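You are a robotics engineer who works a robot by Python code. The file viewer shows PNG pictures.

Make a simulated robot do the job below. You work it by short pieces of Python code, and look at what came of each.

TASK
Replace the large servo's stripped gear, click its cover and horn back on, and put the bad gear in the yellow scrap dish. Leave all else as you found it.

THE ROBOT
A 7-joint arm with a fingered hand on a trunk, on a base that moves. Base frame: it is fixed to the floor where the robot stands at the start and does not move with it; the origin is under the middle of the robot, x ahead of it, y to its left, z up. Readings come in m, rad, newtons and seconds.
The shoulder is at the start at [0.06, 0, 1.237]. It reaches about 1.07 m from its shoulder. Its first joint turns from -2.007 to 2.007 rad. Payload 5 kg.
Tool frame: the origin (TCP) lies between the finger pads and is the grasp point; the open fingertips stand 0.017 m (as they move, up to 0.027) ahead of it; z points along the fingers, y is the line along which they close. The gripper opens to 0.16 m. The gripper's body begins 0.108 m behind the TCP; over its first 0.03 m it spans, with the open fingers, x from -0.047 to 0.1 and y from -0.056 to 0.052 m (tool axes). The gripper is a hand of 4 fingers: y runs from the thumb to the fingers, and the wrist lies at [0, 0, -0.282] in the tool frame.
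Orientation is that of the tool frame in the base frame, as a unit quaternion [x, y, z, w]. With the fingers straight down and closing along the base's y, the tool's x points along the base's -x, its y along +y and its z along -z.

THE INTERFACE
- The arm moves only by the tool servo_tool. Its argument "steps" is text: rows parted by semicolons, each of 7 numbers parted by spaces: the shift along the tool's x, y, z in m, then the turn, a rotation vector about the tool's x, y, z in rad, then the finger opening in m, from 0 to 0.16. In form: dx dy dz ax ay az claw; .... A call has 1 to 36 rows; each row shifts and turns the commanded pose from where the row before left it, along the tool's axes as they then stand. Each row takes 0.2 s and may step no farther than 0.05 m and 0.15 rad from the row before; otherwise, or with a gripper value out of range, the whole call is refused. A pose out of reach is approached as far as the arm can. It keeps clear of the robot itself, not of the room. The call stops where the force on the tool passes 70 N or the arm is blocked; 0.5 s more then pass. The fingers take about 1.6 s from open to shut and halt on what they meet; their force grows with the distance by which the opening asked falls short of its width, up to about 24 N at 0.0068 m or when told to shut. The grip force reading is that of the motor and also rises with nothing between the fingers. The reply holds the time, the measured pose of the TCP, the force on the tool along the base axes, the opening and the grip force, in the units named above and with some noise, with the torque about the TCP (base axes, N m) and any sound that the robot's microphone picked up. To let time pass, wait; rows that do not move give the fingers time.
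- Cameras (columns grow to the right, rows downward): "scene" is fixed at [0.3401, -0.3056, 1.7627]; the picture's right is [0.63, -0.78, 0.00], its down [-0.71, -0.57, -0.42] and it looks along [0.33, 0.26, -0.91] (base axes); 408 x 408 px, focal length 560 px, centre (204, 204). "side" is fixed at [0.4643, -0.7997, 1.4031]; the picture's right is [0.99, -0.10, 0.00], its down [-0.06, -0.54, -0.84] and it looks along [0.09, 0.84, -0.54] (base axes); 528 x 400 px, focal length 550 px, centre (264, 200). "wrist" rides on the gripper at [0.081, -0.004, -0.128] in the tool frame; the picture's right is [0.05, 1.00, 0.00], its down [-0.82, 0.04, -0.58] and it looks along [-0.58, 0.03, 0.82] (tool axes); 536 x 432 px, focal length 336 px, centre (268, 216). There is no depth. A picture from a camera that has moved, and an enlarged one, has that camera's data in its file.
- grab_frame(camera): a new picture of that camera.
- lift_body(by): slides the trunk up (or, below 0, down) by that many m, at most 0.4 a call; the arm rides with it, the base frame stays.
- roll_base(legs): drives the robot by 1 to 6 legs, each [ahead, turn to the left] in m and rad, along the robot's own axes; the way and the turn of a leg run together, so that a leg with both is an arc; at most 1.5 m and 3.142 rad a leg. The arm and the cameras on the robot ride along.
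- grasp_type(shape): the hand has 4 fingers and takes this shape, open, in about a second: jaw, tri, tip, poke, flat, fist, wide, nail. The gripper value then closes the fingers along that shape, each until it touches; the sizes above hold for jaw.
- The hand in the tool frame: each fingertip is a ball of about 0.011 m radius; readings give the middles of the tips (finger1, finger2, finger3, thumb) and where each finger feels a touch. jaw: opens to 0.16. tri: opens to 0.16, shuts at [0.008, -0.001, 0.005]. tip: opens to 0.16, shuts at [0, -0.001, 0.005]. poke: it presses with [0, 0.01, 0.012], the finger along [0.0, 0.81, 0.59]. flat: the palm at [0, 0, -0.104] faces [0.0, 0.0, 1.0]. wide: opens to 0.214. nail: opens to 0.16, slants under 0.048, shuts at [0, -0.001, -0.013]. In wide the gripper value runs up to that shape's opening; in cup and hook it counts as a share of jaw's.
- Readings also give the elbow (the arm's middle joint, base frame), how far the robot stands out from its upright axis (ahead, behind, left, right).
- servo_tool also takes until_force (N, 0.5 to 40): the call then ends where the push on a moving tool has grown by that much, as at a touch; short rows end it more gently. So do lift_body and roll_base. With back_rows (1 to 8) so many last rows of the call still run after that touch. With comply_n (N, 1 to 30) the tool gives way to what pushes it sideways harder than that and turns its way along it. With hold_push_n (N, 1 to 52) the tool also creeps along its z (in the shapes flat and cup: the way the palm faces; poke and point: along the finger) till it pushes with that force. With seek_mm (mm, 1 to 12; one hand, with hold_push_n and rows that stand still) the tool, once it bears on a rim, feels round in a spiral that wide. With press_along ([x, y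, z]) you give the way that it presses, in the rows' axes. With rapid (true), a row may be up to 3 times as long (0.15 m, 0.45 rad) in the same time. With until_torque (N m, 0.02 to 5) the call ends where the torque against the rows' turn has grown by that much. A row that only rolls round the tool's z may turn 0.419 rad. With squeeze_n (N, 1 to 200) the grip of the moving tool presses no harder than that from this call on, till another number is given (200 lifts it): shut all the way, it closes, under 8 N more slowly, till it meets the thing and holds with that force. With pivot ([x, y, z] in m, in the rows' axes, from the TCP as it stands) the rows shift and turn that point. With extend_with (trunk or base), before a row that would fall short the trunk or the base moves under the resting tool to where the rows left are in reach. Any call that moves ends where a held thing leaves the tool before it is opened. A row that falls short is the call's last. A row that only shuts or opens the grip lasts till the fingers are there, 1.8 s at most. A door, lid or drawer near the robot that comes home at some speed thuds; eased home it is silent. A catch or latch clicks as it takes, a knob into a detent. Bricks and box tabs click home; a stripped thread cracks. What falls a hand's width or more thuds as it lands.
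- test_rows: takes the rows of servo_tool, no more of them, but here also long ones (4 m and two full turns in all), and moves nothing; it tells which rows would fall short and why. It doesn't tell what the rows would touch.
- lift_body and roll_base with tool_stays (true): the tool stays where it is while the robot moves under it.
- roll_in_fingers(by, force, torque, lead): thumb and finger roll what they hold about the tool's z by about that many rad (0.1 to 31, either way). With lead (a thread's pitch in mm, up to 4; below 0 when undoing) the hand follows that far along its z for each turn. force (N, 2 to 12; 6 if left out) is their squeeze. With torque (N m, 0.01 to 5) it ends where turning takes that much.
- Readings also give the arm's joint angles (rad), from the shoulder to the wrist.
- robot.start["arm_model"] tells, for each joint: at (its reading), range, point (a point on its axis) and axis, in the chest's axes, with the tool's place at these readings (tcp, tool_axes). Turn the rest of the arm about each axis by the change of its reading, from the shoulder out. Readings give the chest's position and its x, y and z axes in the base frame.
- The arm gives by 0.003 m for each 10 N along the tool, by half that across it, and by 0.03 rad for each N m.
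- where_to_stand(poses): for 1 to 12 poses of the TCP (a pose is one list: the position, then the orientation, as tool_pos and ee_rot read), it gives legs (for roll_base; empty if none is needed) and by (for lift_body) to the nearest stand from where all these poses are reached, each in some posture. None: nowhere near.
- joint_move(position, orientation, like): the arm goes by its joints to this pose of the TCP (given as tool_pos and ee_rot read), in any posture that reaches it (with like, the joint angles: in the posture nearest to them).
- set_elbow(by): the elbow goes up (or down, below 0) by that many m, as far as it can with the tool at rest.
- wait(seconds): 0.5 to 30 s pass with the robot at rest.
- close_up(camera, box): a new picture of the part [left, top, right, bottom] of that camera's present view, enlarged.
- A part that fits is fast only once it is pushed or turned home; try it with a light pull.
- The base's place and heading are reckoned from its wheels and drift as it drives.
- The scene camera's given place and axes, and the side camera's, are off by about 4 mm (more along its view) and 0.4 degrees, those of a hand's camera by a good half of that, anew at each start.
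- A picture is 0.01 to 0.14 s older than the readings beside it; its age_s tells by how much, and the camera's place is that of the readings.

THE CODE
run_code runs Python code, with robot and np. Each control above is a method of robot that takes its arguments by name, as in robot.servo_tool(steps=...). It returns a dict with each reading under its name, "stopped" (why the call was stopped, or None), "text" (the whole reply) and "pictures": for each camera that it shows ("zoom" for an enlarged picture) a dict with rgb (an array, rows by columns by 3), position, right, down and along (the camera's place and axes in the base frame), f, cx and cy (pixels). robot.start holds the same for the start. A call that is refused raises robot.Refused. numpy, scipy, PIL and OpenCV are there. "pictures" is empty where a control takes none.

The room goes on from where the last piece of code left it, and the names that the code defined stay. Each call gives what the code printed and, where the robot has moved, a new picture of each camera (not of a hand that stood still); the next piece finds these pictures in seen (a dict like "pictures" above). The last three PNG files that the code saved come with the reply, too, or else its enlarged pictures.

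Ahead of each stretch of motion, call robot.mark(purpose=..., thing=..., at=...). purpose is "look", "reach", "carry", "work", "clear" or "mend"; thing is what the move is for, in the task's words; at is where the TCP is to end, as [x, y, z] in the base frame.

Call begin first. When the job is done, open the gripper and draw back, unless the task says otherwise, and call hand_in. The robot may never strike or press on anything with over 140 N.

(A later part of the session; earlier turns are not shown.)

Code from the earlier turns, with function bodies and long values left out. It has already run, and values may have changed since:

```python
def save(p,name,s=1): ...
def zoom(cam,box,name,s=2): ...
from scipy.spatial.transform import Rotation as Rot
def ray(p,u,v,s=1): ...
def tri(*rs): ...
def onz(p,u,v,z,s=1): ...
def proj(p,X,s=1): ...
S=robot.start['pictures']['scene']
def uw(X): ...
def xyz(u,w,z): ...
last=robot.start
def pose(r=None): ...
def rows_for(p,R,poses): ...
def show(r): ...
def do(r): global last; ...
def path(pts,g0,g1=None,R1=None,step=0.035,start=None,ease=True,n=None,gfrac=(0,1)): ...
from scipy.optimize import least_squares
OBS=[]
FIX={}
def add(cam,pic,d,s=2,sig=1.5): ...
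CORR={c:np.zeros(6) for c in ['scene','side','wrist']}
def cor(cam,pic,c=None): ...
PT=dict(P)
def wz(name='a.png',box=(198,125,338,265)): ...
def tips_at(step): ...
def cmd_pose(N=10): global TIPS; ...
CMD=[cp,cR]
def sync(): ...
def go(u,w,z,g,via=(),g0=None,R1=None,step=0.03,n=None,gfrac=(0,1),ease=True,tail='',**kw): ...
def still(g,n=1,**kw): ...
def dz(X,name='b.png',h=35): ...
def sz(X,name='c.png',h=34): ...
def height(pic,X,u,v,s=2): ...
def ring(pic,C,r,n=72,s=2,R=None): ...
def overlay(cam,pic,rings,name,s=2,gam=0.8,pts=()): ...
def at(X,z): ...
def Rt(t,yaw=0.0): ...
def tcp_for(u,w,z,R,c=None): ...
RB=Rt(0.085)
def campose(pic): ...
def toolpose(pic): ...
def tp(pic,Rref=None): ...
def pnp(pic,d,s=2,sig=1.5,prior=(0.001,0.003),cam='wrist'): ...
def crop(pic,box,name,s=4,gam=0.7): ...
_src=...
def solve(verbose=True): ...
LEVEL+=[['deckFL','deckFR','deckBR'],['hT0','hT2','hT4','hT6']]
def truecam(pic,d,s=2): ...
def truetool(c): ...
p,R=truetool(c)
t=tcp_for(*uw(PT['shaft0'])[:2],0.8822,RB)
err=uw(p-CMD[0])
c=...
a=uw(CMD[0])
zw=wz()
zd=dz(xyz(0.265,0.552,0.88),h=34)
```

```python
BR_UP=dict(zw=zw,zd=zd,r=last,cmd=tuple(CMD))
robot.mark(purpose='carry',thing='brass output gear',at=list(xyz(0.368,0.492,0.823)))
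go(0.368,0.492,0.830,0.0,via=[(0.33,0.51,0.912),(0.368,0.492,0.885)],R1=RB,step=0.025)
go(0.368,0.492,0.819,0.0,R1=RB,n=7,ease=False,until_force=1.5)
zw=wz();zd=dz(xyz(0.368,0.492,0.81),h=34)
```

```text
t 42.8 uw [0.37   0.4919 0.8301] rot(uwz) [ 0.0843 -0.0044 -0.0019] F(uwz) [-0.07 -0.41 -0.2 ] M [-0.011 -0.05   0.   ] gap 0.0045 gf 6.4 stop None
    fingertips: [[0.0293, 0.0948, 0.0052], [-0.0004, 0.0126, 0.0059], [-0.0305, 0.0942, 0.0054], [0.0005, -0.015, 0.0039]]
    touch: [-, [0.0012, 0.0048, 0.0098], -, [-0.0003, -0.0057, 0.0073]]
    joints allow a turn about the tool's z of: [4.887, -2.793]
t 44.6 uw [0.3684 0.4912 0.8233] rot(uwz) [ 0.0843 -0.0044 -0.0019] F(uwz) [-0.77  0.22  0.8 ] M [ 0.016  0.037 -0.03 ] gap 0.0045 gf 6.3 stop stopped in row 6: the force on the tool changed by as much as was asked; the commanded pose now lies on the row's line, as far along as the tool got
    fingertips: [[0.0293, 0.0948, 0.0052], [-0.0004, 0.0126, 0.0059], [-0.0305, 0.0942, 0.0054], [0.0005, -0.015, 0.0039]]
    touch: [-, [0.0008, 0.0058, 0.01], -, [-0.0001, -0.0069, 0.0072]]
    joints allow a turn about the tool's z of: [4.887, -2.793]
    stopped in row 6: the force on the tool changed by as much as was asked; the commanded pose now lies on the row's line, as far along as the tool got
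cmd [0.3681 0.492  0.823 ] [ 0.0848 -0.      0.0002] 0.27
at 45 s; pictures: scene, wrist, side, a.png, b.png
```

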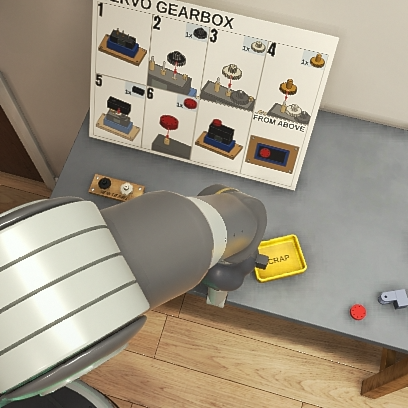

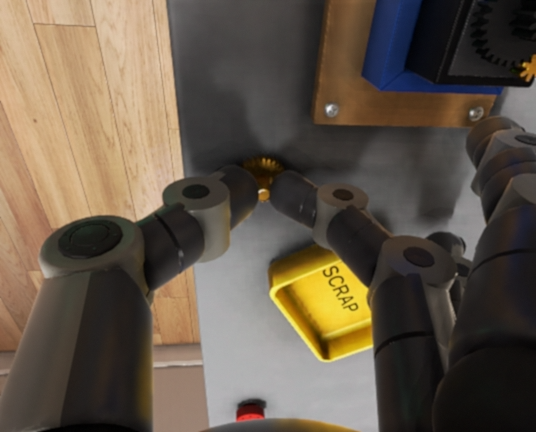

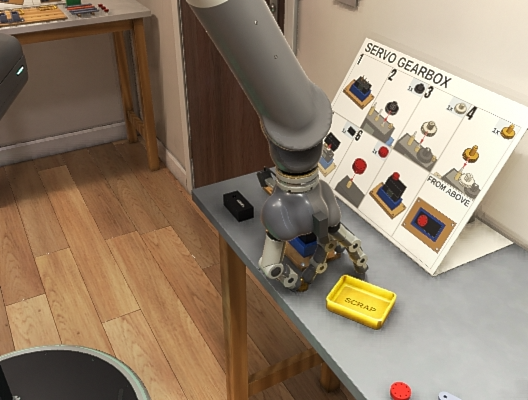

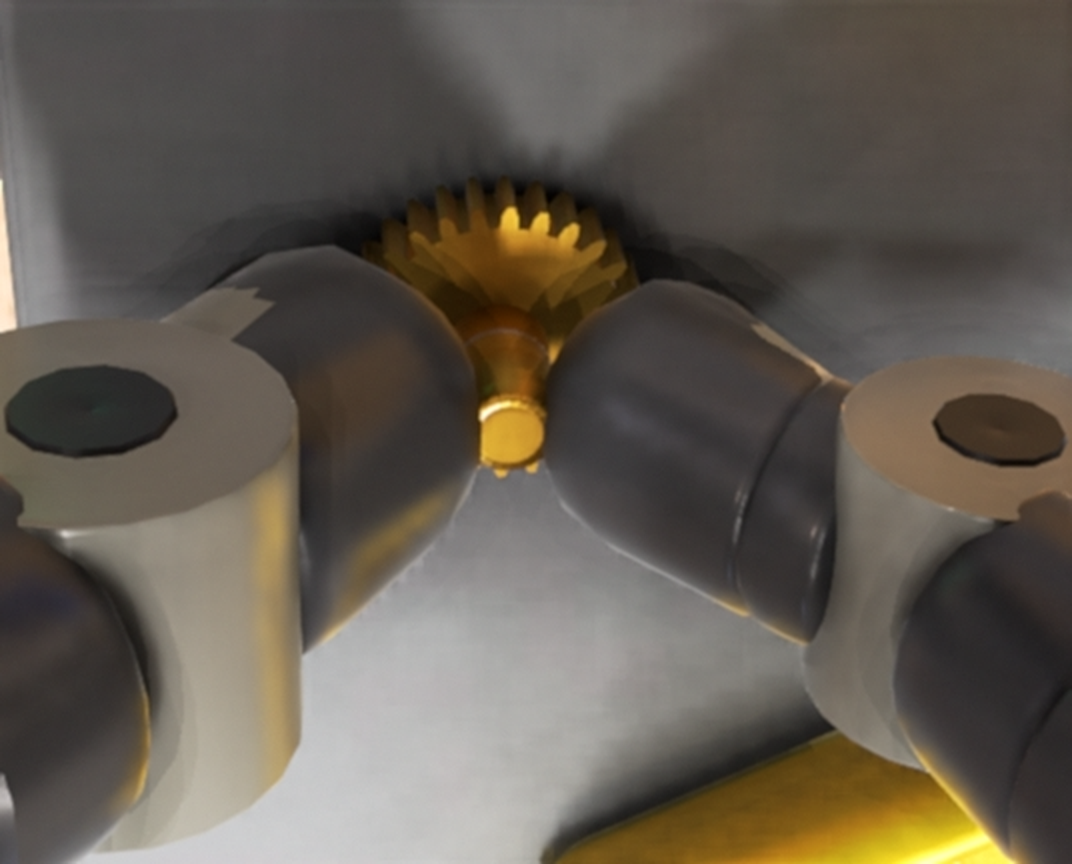

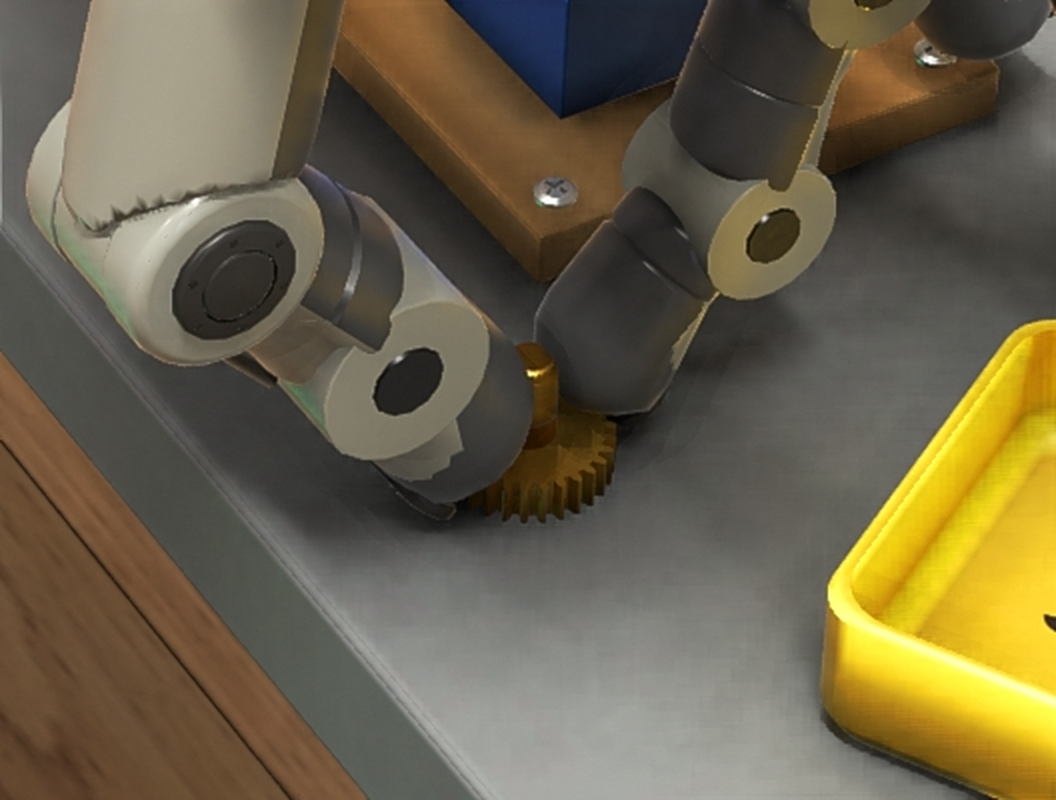

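```python
BR_SET=dict(zw=zw,zd=zd,r=last,cmd=tuple(CMD))
robot.mark(purpose='clear',thing='brass output gear',at=list(xyz(0.368,0.492,0.87)))
do(robot.servo_tool(steps='0 0 0 0 0 0 0.008; 0 0 0 0 0 0 0.013; 0 0 0 0 0 0 0.018'))
BR_REL=dict(zw=wz('c.png'),r=last)
RW=Rt(0.045)
t=tcp_for(0.2746,0.5523,0.8625,RW); print(t)
robot.mark(purpose='reach',thing='stripped gear',at=list(xyz(*t)))
go(t[0],t[1],t[2]+0.012,0.036,g0=0.018,via=[(0.368,0.492,0.905),(t[0],t[1],0.915)],R1=RW,gfrac=(0.1,0.6),step=0.024)
zw=wz();zd=dz(xyz(0.275,0.552,0.87),h=34)
```

```text
t 46.3 uw [0.3684 0.4913 0.8231] rot(uwz) [ 0.0843 -0.0044 -0.0019] F(uwz) [-0.46  0.2  -0.5 ] M [ 0.028 -0.012 -0.01 ] gap 0.017 gf 0.1 stop None
    mean force: [-0.09, -0.16, 0.18]
    fingertips: [[0.0303, 0.1211, -0.0105], [0.0011, 0.0189, 0.0073], [-0.03, 0.1212, -0.0112], [0.0002, -0.0213, 0.0047]]
    joints allow a turn about the tool's z of: [4.887, -2.793]
[0.2746 0.5533 0.8672]
t 48.5 uw [0.2758 0.5541 0.8804] rot(uwz) [ 0.0455 -0.0036 -0.0008] F(uwz) [-0.96 -1.22  0.  ] M [0.017 0.014 0.04 ] gap 0.0349 gf 0.2 stop None
    fingertips: [[0.0292, 0.1219, -0.0129], [-0.0006, 0.029, 0.0069], [-0.0304, 0.1243, -0.014], [0.0002, -0.0304, 0.0045]]
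    joints allow a turn about the tool's z of: [4.712, -2.967]
at 49 s; pictures: scene, wrist, side, c.png, a.png, b.png
```

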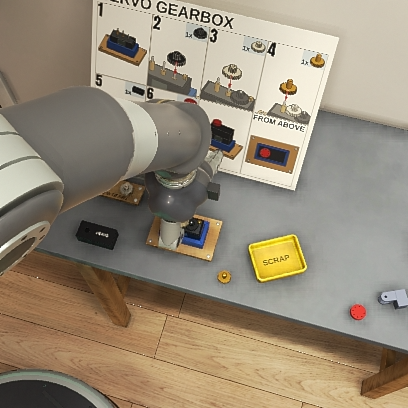

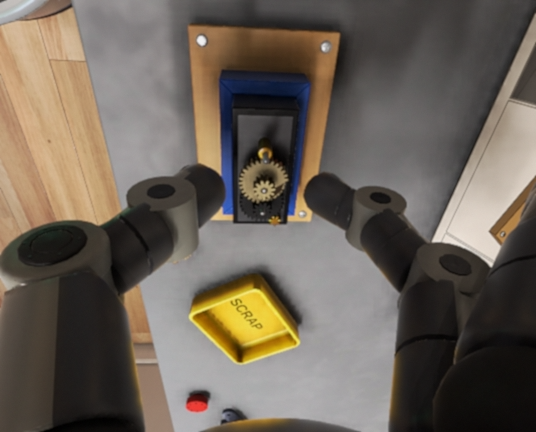

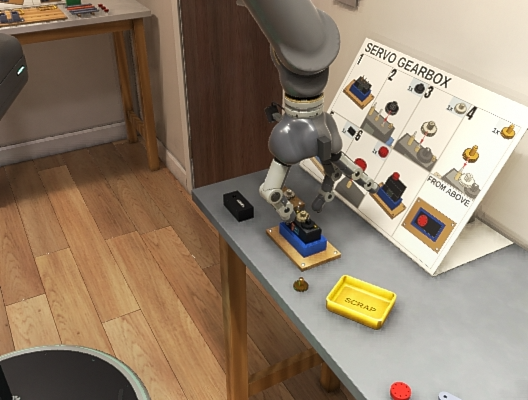

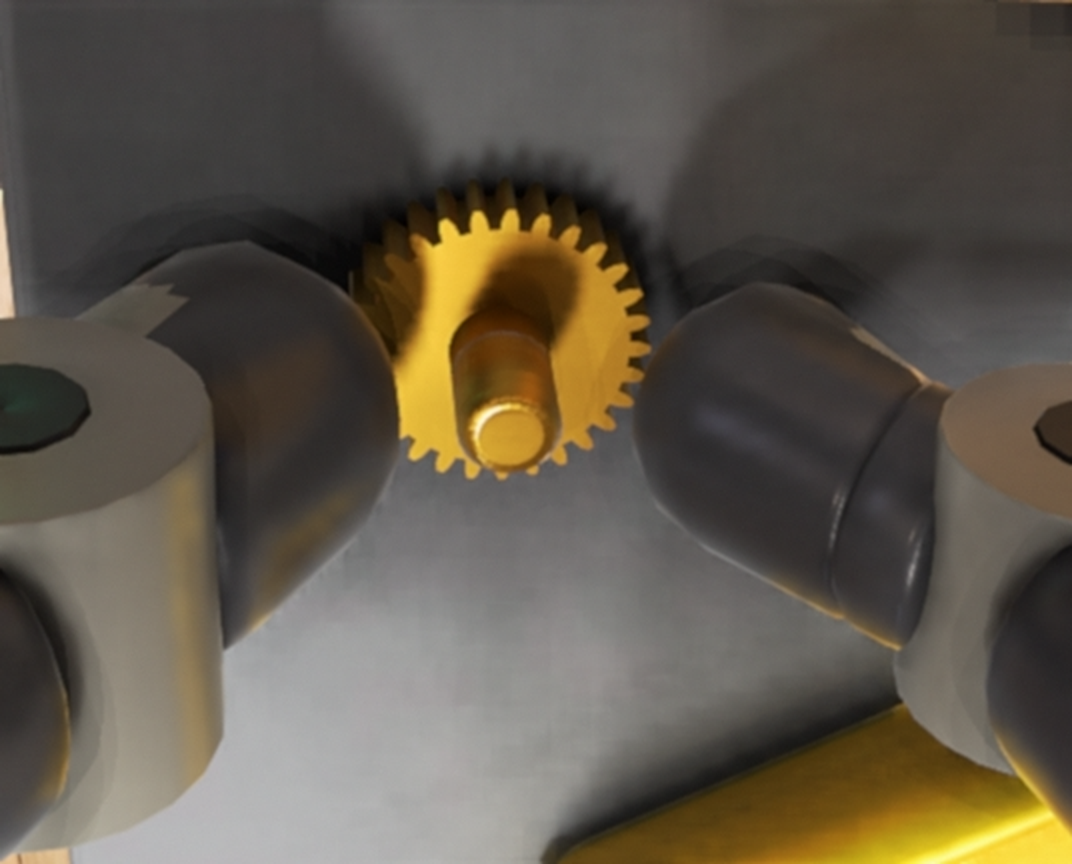

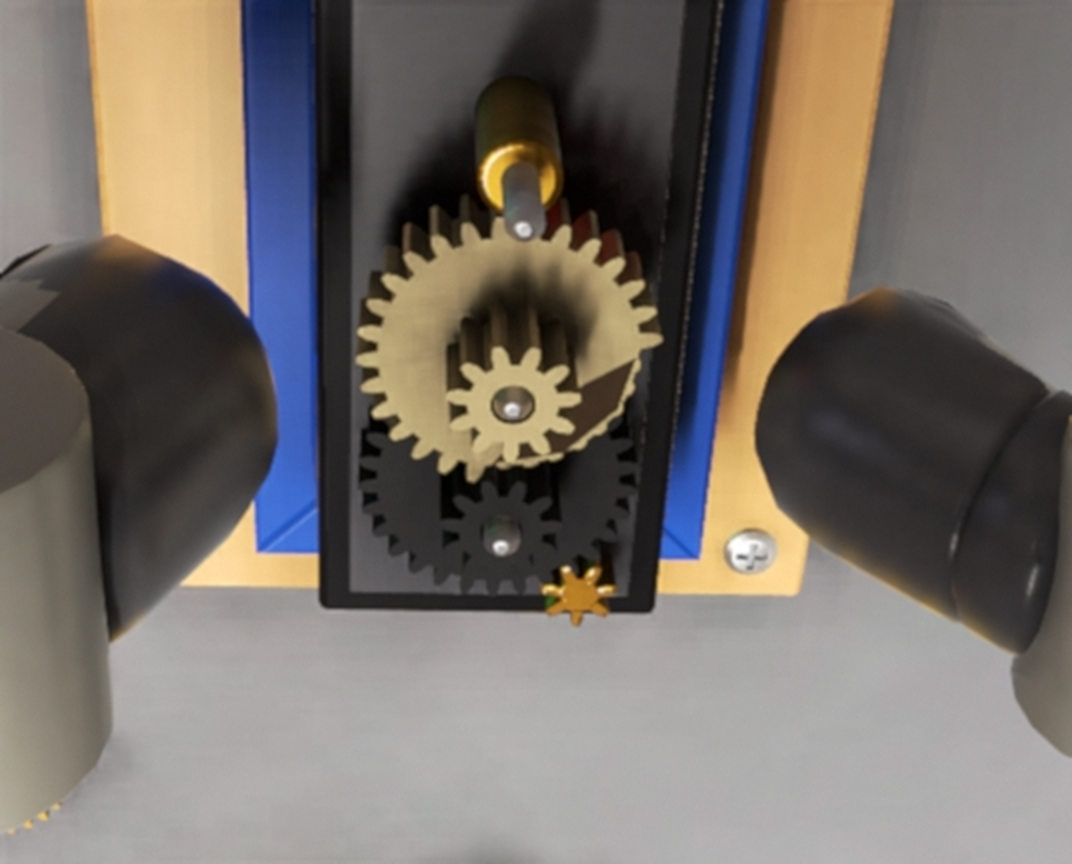

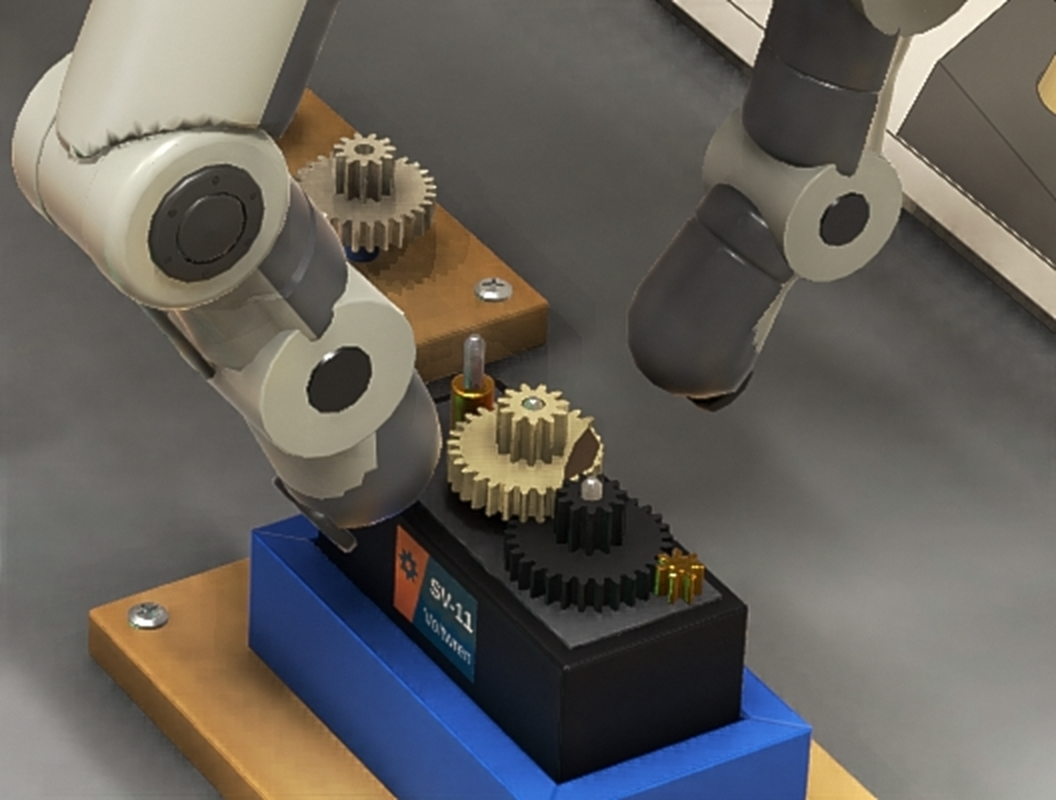

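```python
d={'opin':(523,229),'wpin':(512,406),'bpin':(501,546),'motor':(579,597),'deckFR':(349,591),'screwBR':(750,551),'blueFR':(257,551),'blueBR':(698,558),'boardBR':(798,596)}
add('wrist',zw,d,sig=2);add('side',zd,{'opin':(474,338),'wpin':(533.5,403.5),'bpin':(592,481),'wht':(364.5,149)},sig=1.5)
solve(False)
for k in ['opin','wpin','bpin','wht']: print(k,uw(PT[k]))
c=truecam(zw,d);p,R=truetool(c)
err=uw(p-CMD[0]);print(err)
t=tcp_for(*uw(PT['wpin'])[:2],0.8622,RW); print(t)
go(t[0]-0.7*err[0],t[1]-0.7*err[1],t[2],0.031,g0=0.036,R1=RW,n=4)
zw=wz('c.png');
OLD_OPEN=dict(zw=zw,r=last)
do(robot.servo_tool(steps='0 0 0 0 0 0 0; 0 0 0 0 0 0 0; 0 0 0 0 0 0 0',squeeze_n=6))
zw=wz();zd=dz(xyz(0.275,0.552,0.87),h=34)
```

```text
res side boardBR [ 1.2654 -5.1544]
{'scene': array([-0.0014, -0.0002,  0.0023,  0.0023, -0.0001, -0.001 ]), 'side': array([ 0.0007,  0.0018,  0.0041, -0.0027,  0.0026, -0.0029]), 'wrist': array([ 0.0012, -0.0007, -0.0002,  0.0008,  0.0008, -0.0013])} cost 26.879223145673684 210
opin [0.2586 0.5523 0.8729]
wpin [0.2747 0.5523 0.8708]
bpin [0.2906 0.5523 0.8668]
wht [0.1485 0.6024 0.8301]
pnp [-0.0006 -0.0003  0.0006 -0.0004 -0.0008 -0.0008] 1.6
true tool [0.2741 0.5524 0.8801] rot [ 0.0451 -0.002  -0.0026] | cmd [0.2746 0.5533 0.8792] [ 0.045 -0.     0.   ]
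[-0.0005 -0.0009  0.0009]
[0.2747 0.5533 0.8669]
t 49.7 uw [0.2733 0.5533 0.8662] rot(uwz) [ 0.0466 -0.0053 -0.0008] F(uwz) [-0.8  -0.09  0.5 ] M [-0.009  0.004  0.   ] gap 0.0313 gf 0.2 stop None
    fingertips: [[0.0293, 0.1237, -0.0144], [0.0, 0.0257, 0.007], [-0.0304, 0.1243, -0.014], [-0.0005, -0.0295, 0.0039]]
    joints allow a turn about the tool's z of: [4.712, -2.967]
t 51.4 uw [0.2734 0.5529 0.8662] rot(uwz) [ 0.0466 -0.0053 -0.0008] F(uwz) [-0.28  0.12  0.1 ] M [0.012 0.028 0.04 ] gap 0.0167 gf 2.8 stop None
    mean force: [-0.25, -0.17, 0.11]
    fingertips: [[0.0304, 0.1061, -0.001], [0.0003, 0.0196, 0.0071], [-0.0302, 0.1064, -0.0012], [0.0006, -0.0224, 0.004]]
    touch: [-, [-0.0007, 0.0098, 0.0054], -, [-0.0014, -0.0123, 0.0052]]
    joints allow a turn about the tool's z of: [4.712, -2.967]
at 51 s; pictures: scene, wrist, side, c.png, a.png, b.png
```

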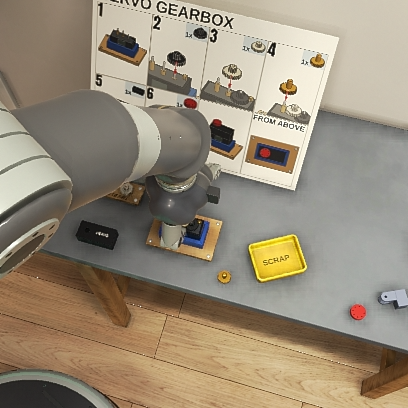

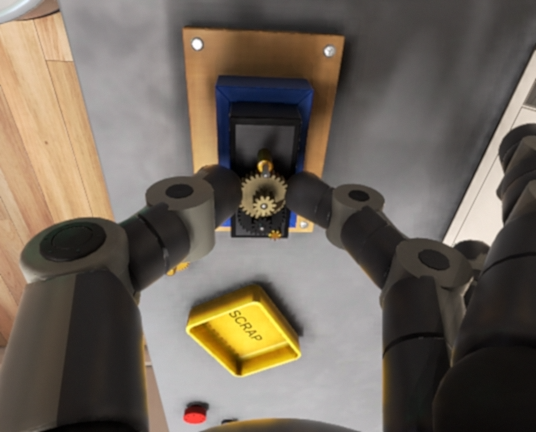

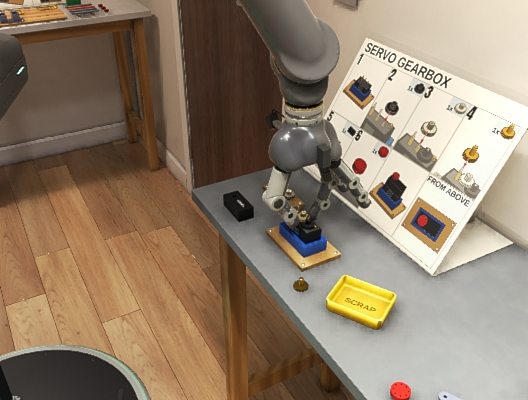

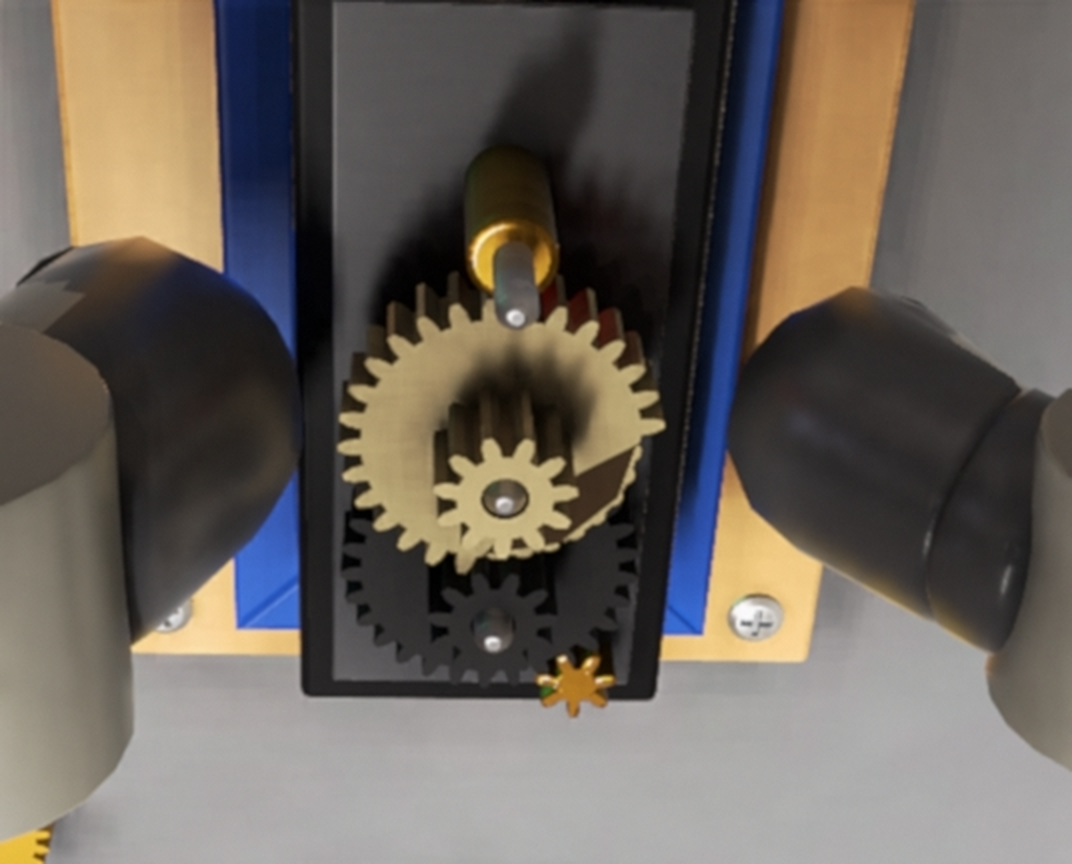

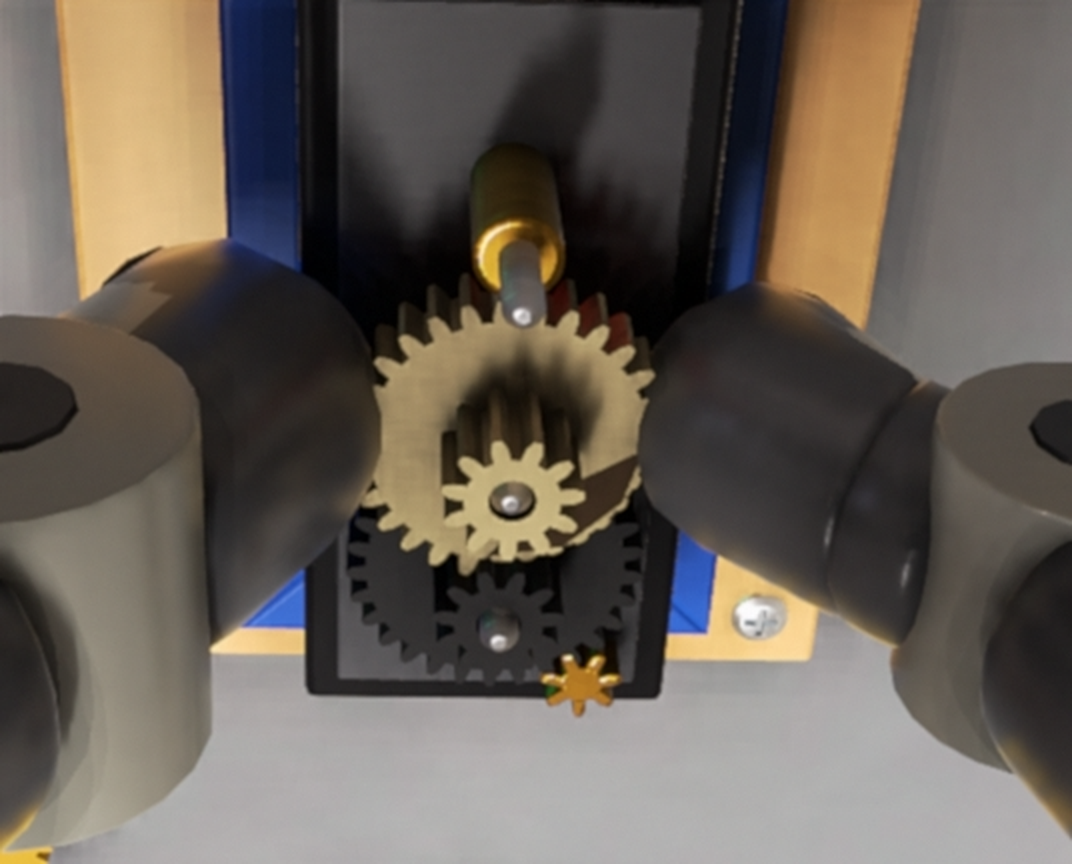

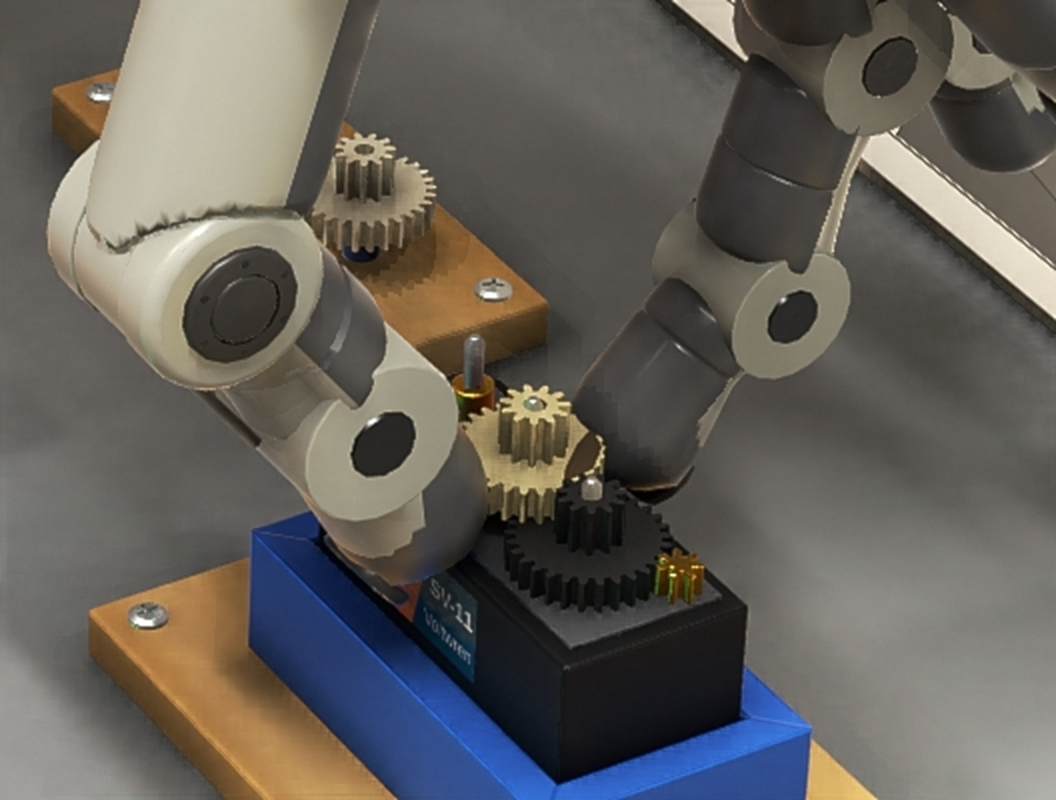

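```python
OLD0=dict(zw=zw,zd=zd,r=last,cmd=tuple(CMD))
d={'opin':(522,316),'wpin':(512,502),'bpin':(499,640),'motor':(581,684),'deckFR':(338,679),'screwBR':(760,617),'blueBR':(707,633),'boardBR':(811,659)}
c=truecam(zw,d);p,R=truetool(c)
OLD0['true']=(p,R)
a=uw(CMD[0])
robot.mark(purpose='work',thing='stripped gear',at=list(xyz(a[0],a[1],0.89)))
go(a[0]-0.0004,a[1],0.89,0.0,R1=RW,n=7)
zw=wz();zd=dz(xyz(0.275,0.552,0.87),h=34)
```

```text
pnp [ 0.0007 -0.0013 -0.0003 -0.0015 -0.0014  0.0017] 2.7
true tool [0.2743 0.5529 0.8669] rot [ 0.0469 -0.0038 -0.0035] | cmd [0.275  0.554  0.8669] [ 0.045 -0.     0.   ]
t 53.2 uw [0.2738 0.5542 0.8914] rot(uwz) [ 0.0466 -0.0053 -0.0008] F(uwz) [0.64 0.48 0.5 ] M [ 0.032 -0.003 -0.01 ] gap 0.017 gf 3.0 stop None
    fingertips: [[0.0304, 0.1092, -0.0038], [0.0003, 0.0196, 0.0071], [-0.03, 0.1112, -0.0041], [0.0006, -0.0224, 0.004]]
    touch: [-, [-0.0012, 0.0115, 0.006], -, [-0.0008, -0.0119, 0.0038]]
    joints allow a turn about the tool's z of: [4.887, -2.967]
at 53 s; pictures: scene, wrist, side, a.png, b.png
```

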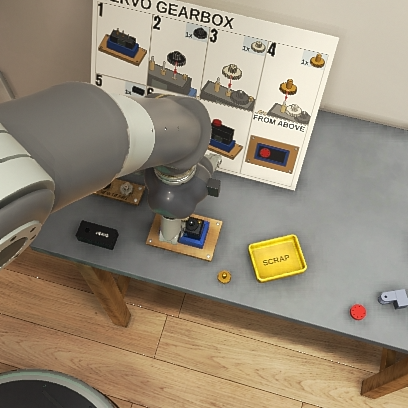

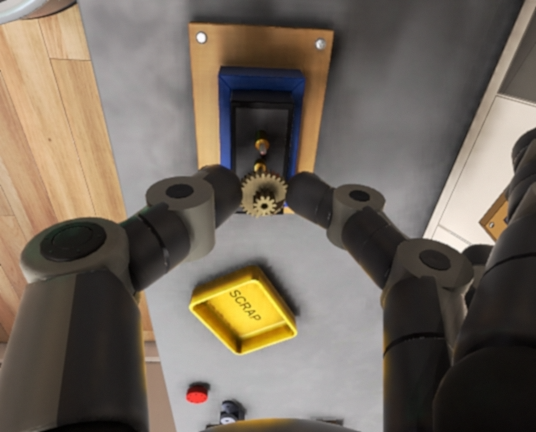

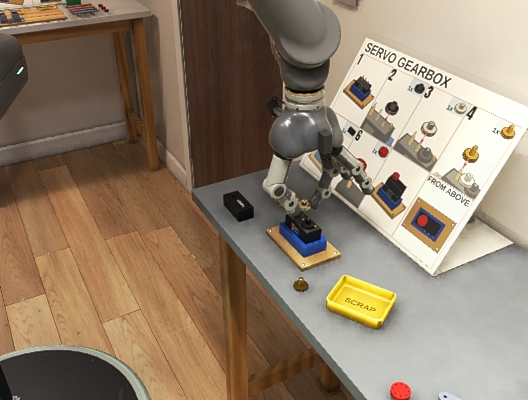

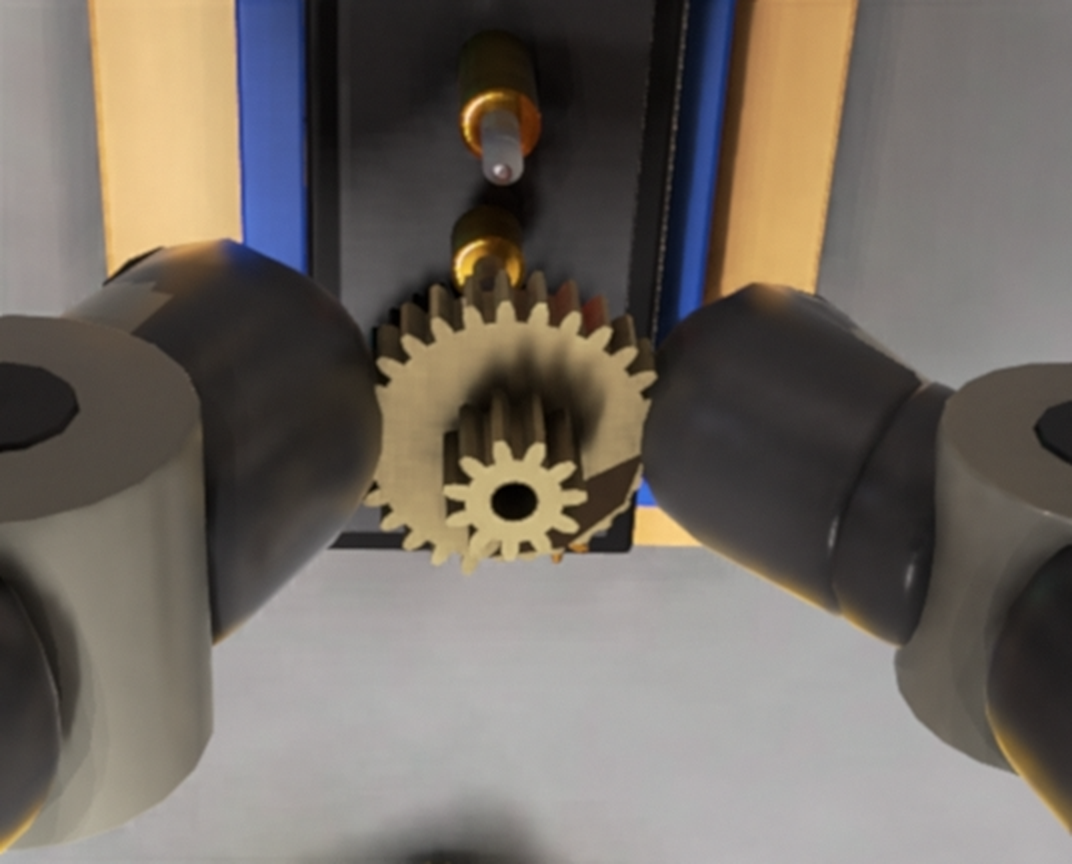

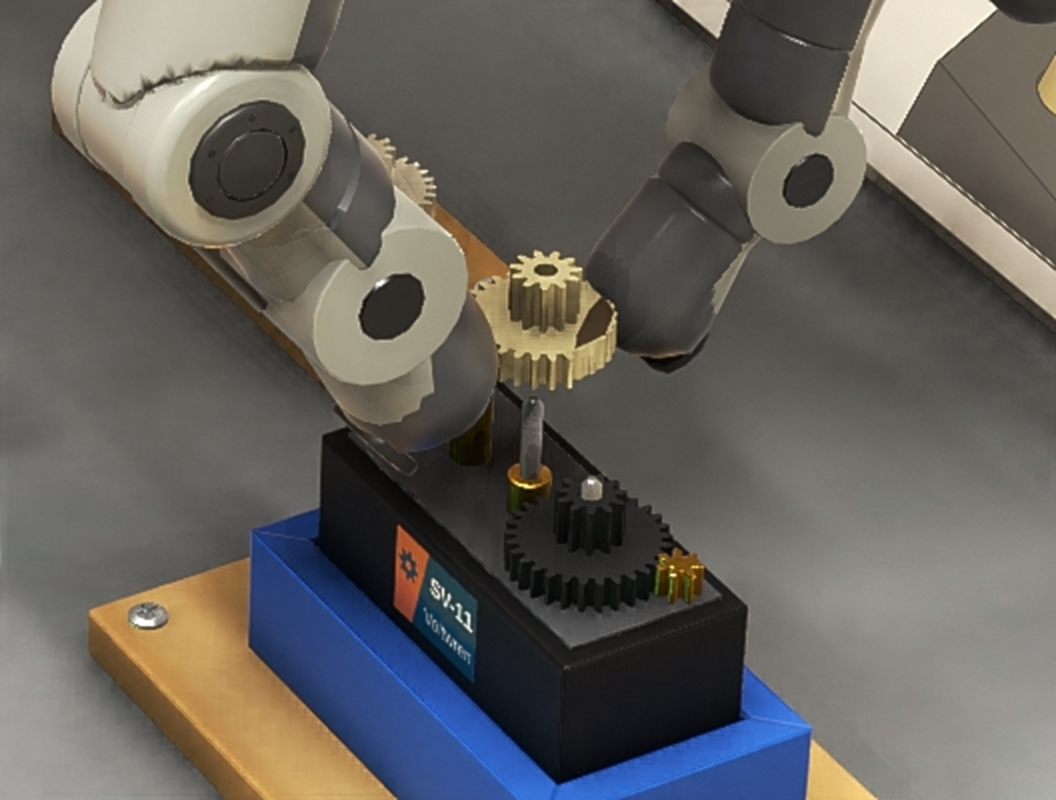

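```python
OLD_UP=dict(zw=zw,zd=zd,r=last,cmd=tuple(CMD))
add('side',zd,{'wpinT':(532.5,399)},sig=1.5)
print('wpin top',uw(height(cor('side',zd),PT['wpin'],532.5,398)),'sleeve',uw(height(cor('side',zd),PT['wpin'],530,476)))
OBS.pop()
Sc=cor('scene',S)
zz=robot.close_up(camera='scene',box=[240,220,320,300])['pictures']['zoom']
cs=[uw(onz(cor('scene',zz),*a,0.822,2)) for a in [(82,255),(567,140),(690,505),(192,622)]];print(cs,np.mean(cs,0))
dc_=np.mean(cs,0)
RD=Rt(0.045,np.radians(-20))
t=tcp_for(dc_[0],dc_[1],0.825,RD,np.array([0,-0.003,0.0055]));print(t)
robot.mark(purpose='carry',thing='stripped gear',at=list(xyz(*t)))
go(t[0],t[1],t[2]+0.012,0.0,via=[(0.31,0.552,0.905),(t[0],t[1],0.895)],R1=RD,step=0.025)
go(t[0],t[1],t[2],0.0,R1=RD,n=3,until_force=1.5)
zw=wz(box=(148,75,388,315));zd=dz(xyz(*t),h=50)
```

```text
wpin top [0.2746 0.5522 0.8718] sleeve [0.2747 0.5524 0.858 ]
[array([0.3939, 0.5545, 0.822 ]), array([0.4713, 0.5986, 0.822 ]), array([0.5053, 0.5382, 0.822 ]), array([0.4278, 0.4948, 0.822 ])] [0.4496 0.5465 0.822 ]
[0.4505 0.5491 0.8306]
t 55.5 uw [0.4512 0.5498 0.8415] rot(uwz) [ 0.0418 -0.0086 -0.3458] F(uwz) [ 0.41 -0.07  0.8 ] M [-0.017 -0.014  0.03 ] gap 0.0169 gf 3.0 stop None
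    fingertips: [[0.0304, 0.1092, -0.0038], [0.0003, 0.0196, 0.0071], [-0.03, 0.1112, -0.0041], [0.0006, -0.0224, 0.004]]
    touch: [-, [-0.001, 0.0111, 0.0054], -, [-0.0008, -0.012, 0.0057]]
    joints allow a turn about the tool's z of: [4.538, -2.793]
t 56.4 uw [0.4493 0.5481 0.8302] rot(uwz) [ 0.0418 -0.0086 -0.3458] F(uwz) [0.03 0.32 0.3 ] M [ 0.005 -0.013 -0.01 ] gap 0.0169 gf 3.5 stop None
    fingertips: [[0.0304, 0.1092, -0.0038], [0.0003, 0.0196, 0.0071], [-0.03, 0.1112, -0.0041], [0.0006, -0.0224, 0.004]]
    touch: [-, [-0.0005, 0.0117, 0.0065], -, [-0.0015, -0.0116, 0.0053]]
    joints allow a turn about the tool's z of: [4.538, -2.967]
at 56 s; pictures: scene, wrist, side, a.png, b.png
```

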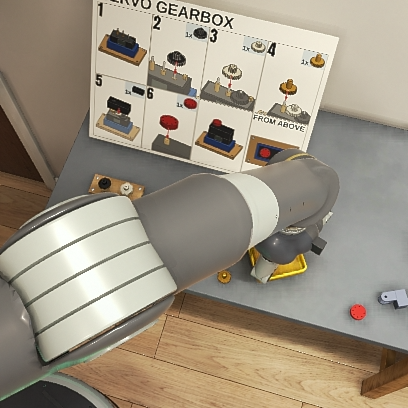

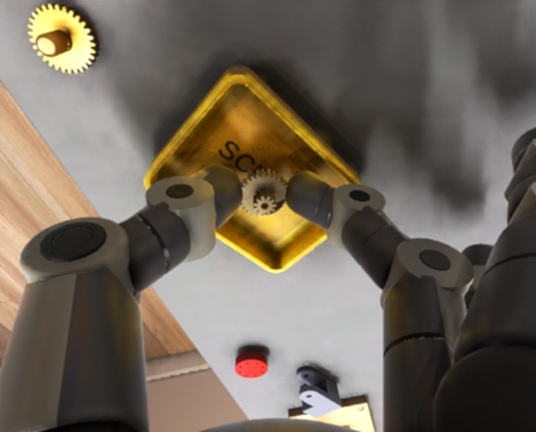

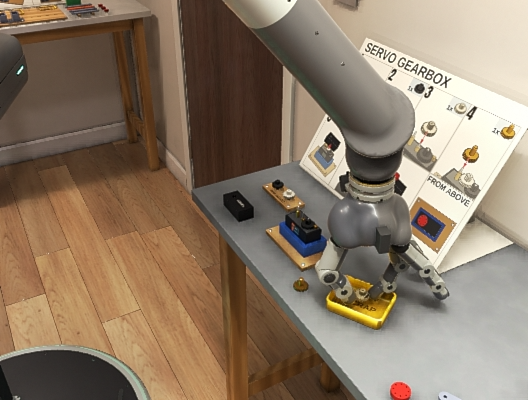

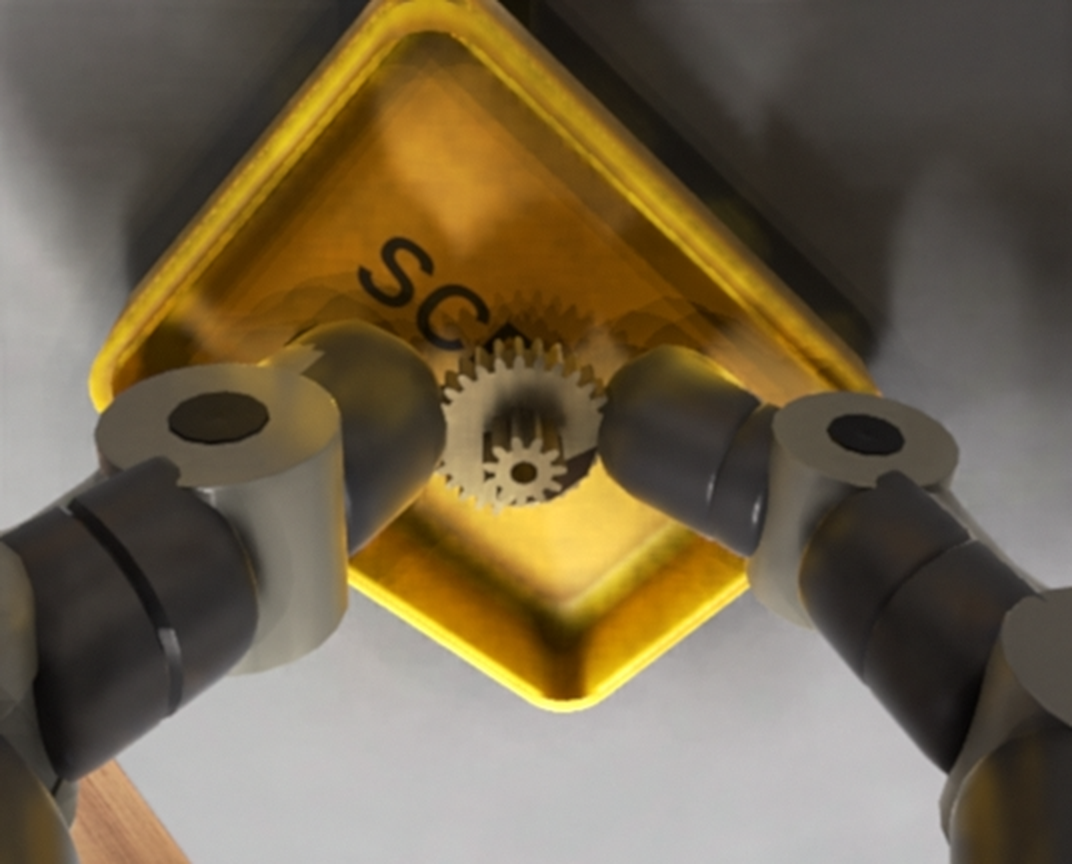

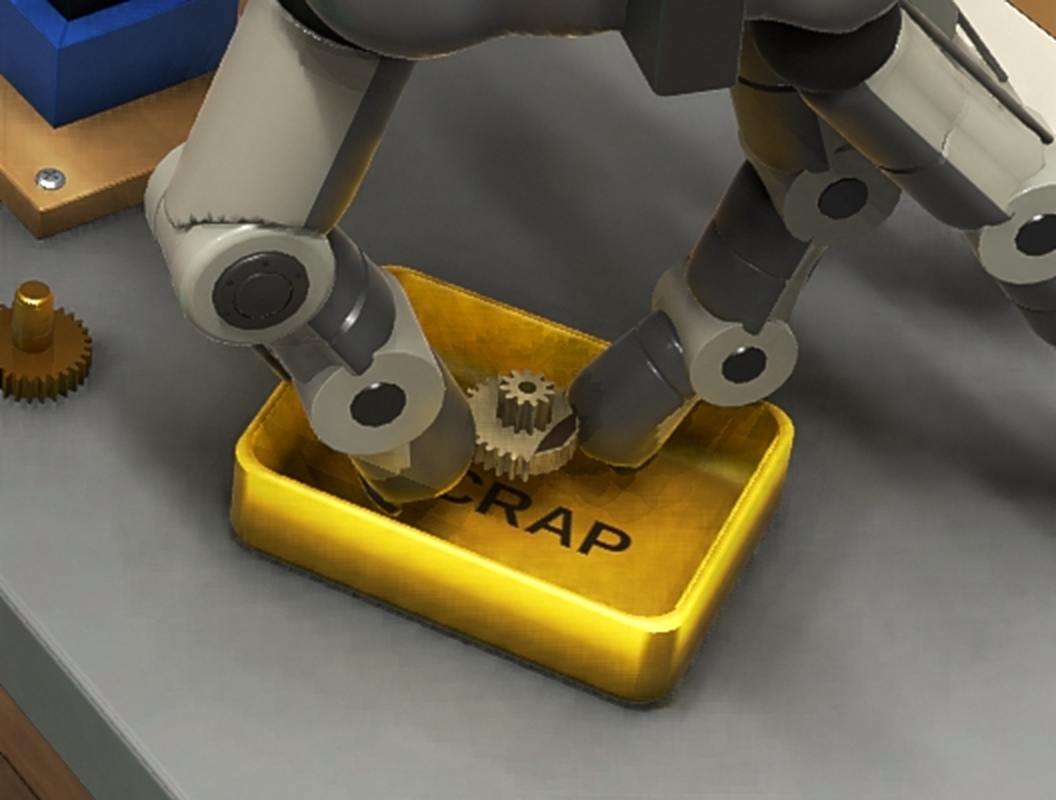

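```python
go(t[0],t[1],t[2]-0.004,0.0,R1=RD,n=1,tail='; 0 0 0 0 0 0 0.02; 0 0 0 0 0 0 0.027; 0 0 0 0 0 0 0.027')
zw=wz('c.png',box=(148,75,388,315))
zsB=zoom('scene',[82,75,172,165],'a.png')
zdB=zoom('side',[295,120,375,200],'b.png')
```

```text
t 58.1 uw [0.4497 0.5475 0.8265] rot(uwz) [ 0.0412 -0.0114 -0.3458] F(uwz) [ 0.14 -0.17  0.3 ] M [-0.018  0.008  0.01 ] gap 0.027 gf 0.0 stop None
    mean force: [-0.13, 0.04, 0.09]
    fingertips: [[0.03, 0.1238, -0.0141], [-0.0002, 0.0243, 0.0063], [-0.0301, 0.124, -0.014], [-0.0002, -0.0271, 0.0049]]
    joints allow a turn about the tool's z of: [4.538, -2.967]
at 58 s; pictures: scene, wrist, side, c.png, a.png, b.png
```

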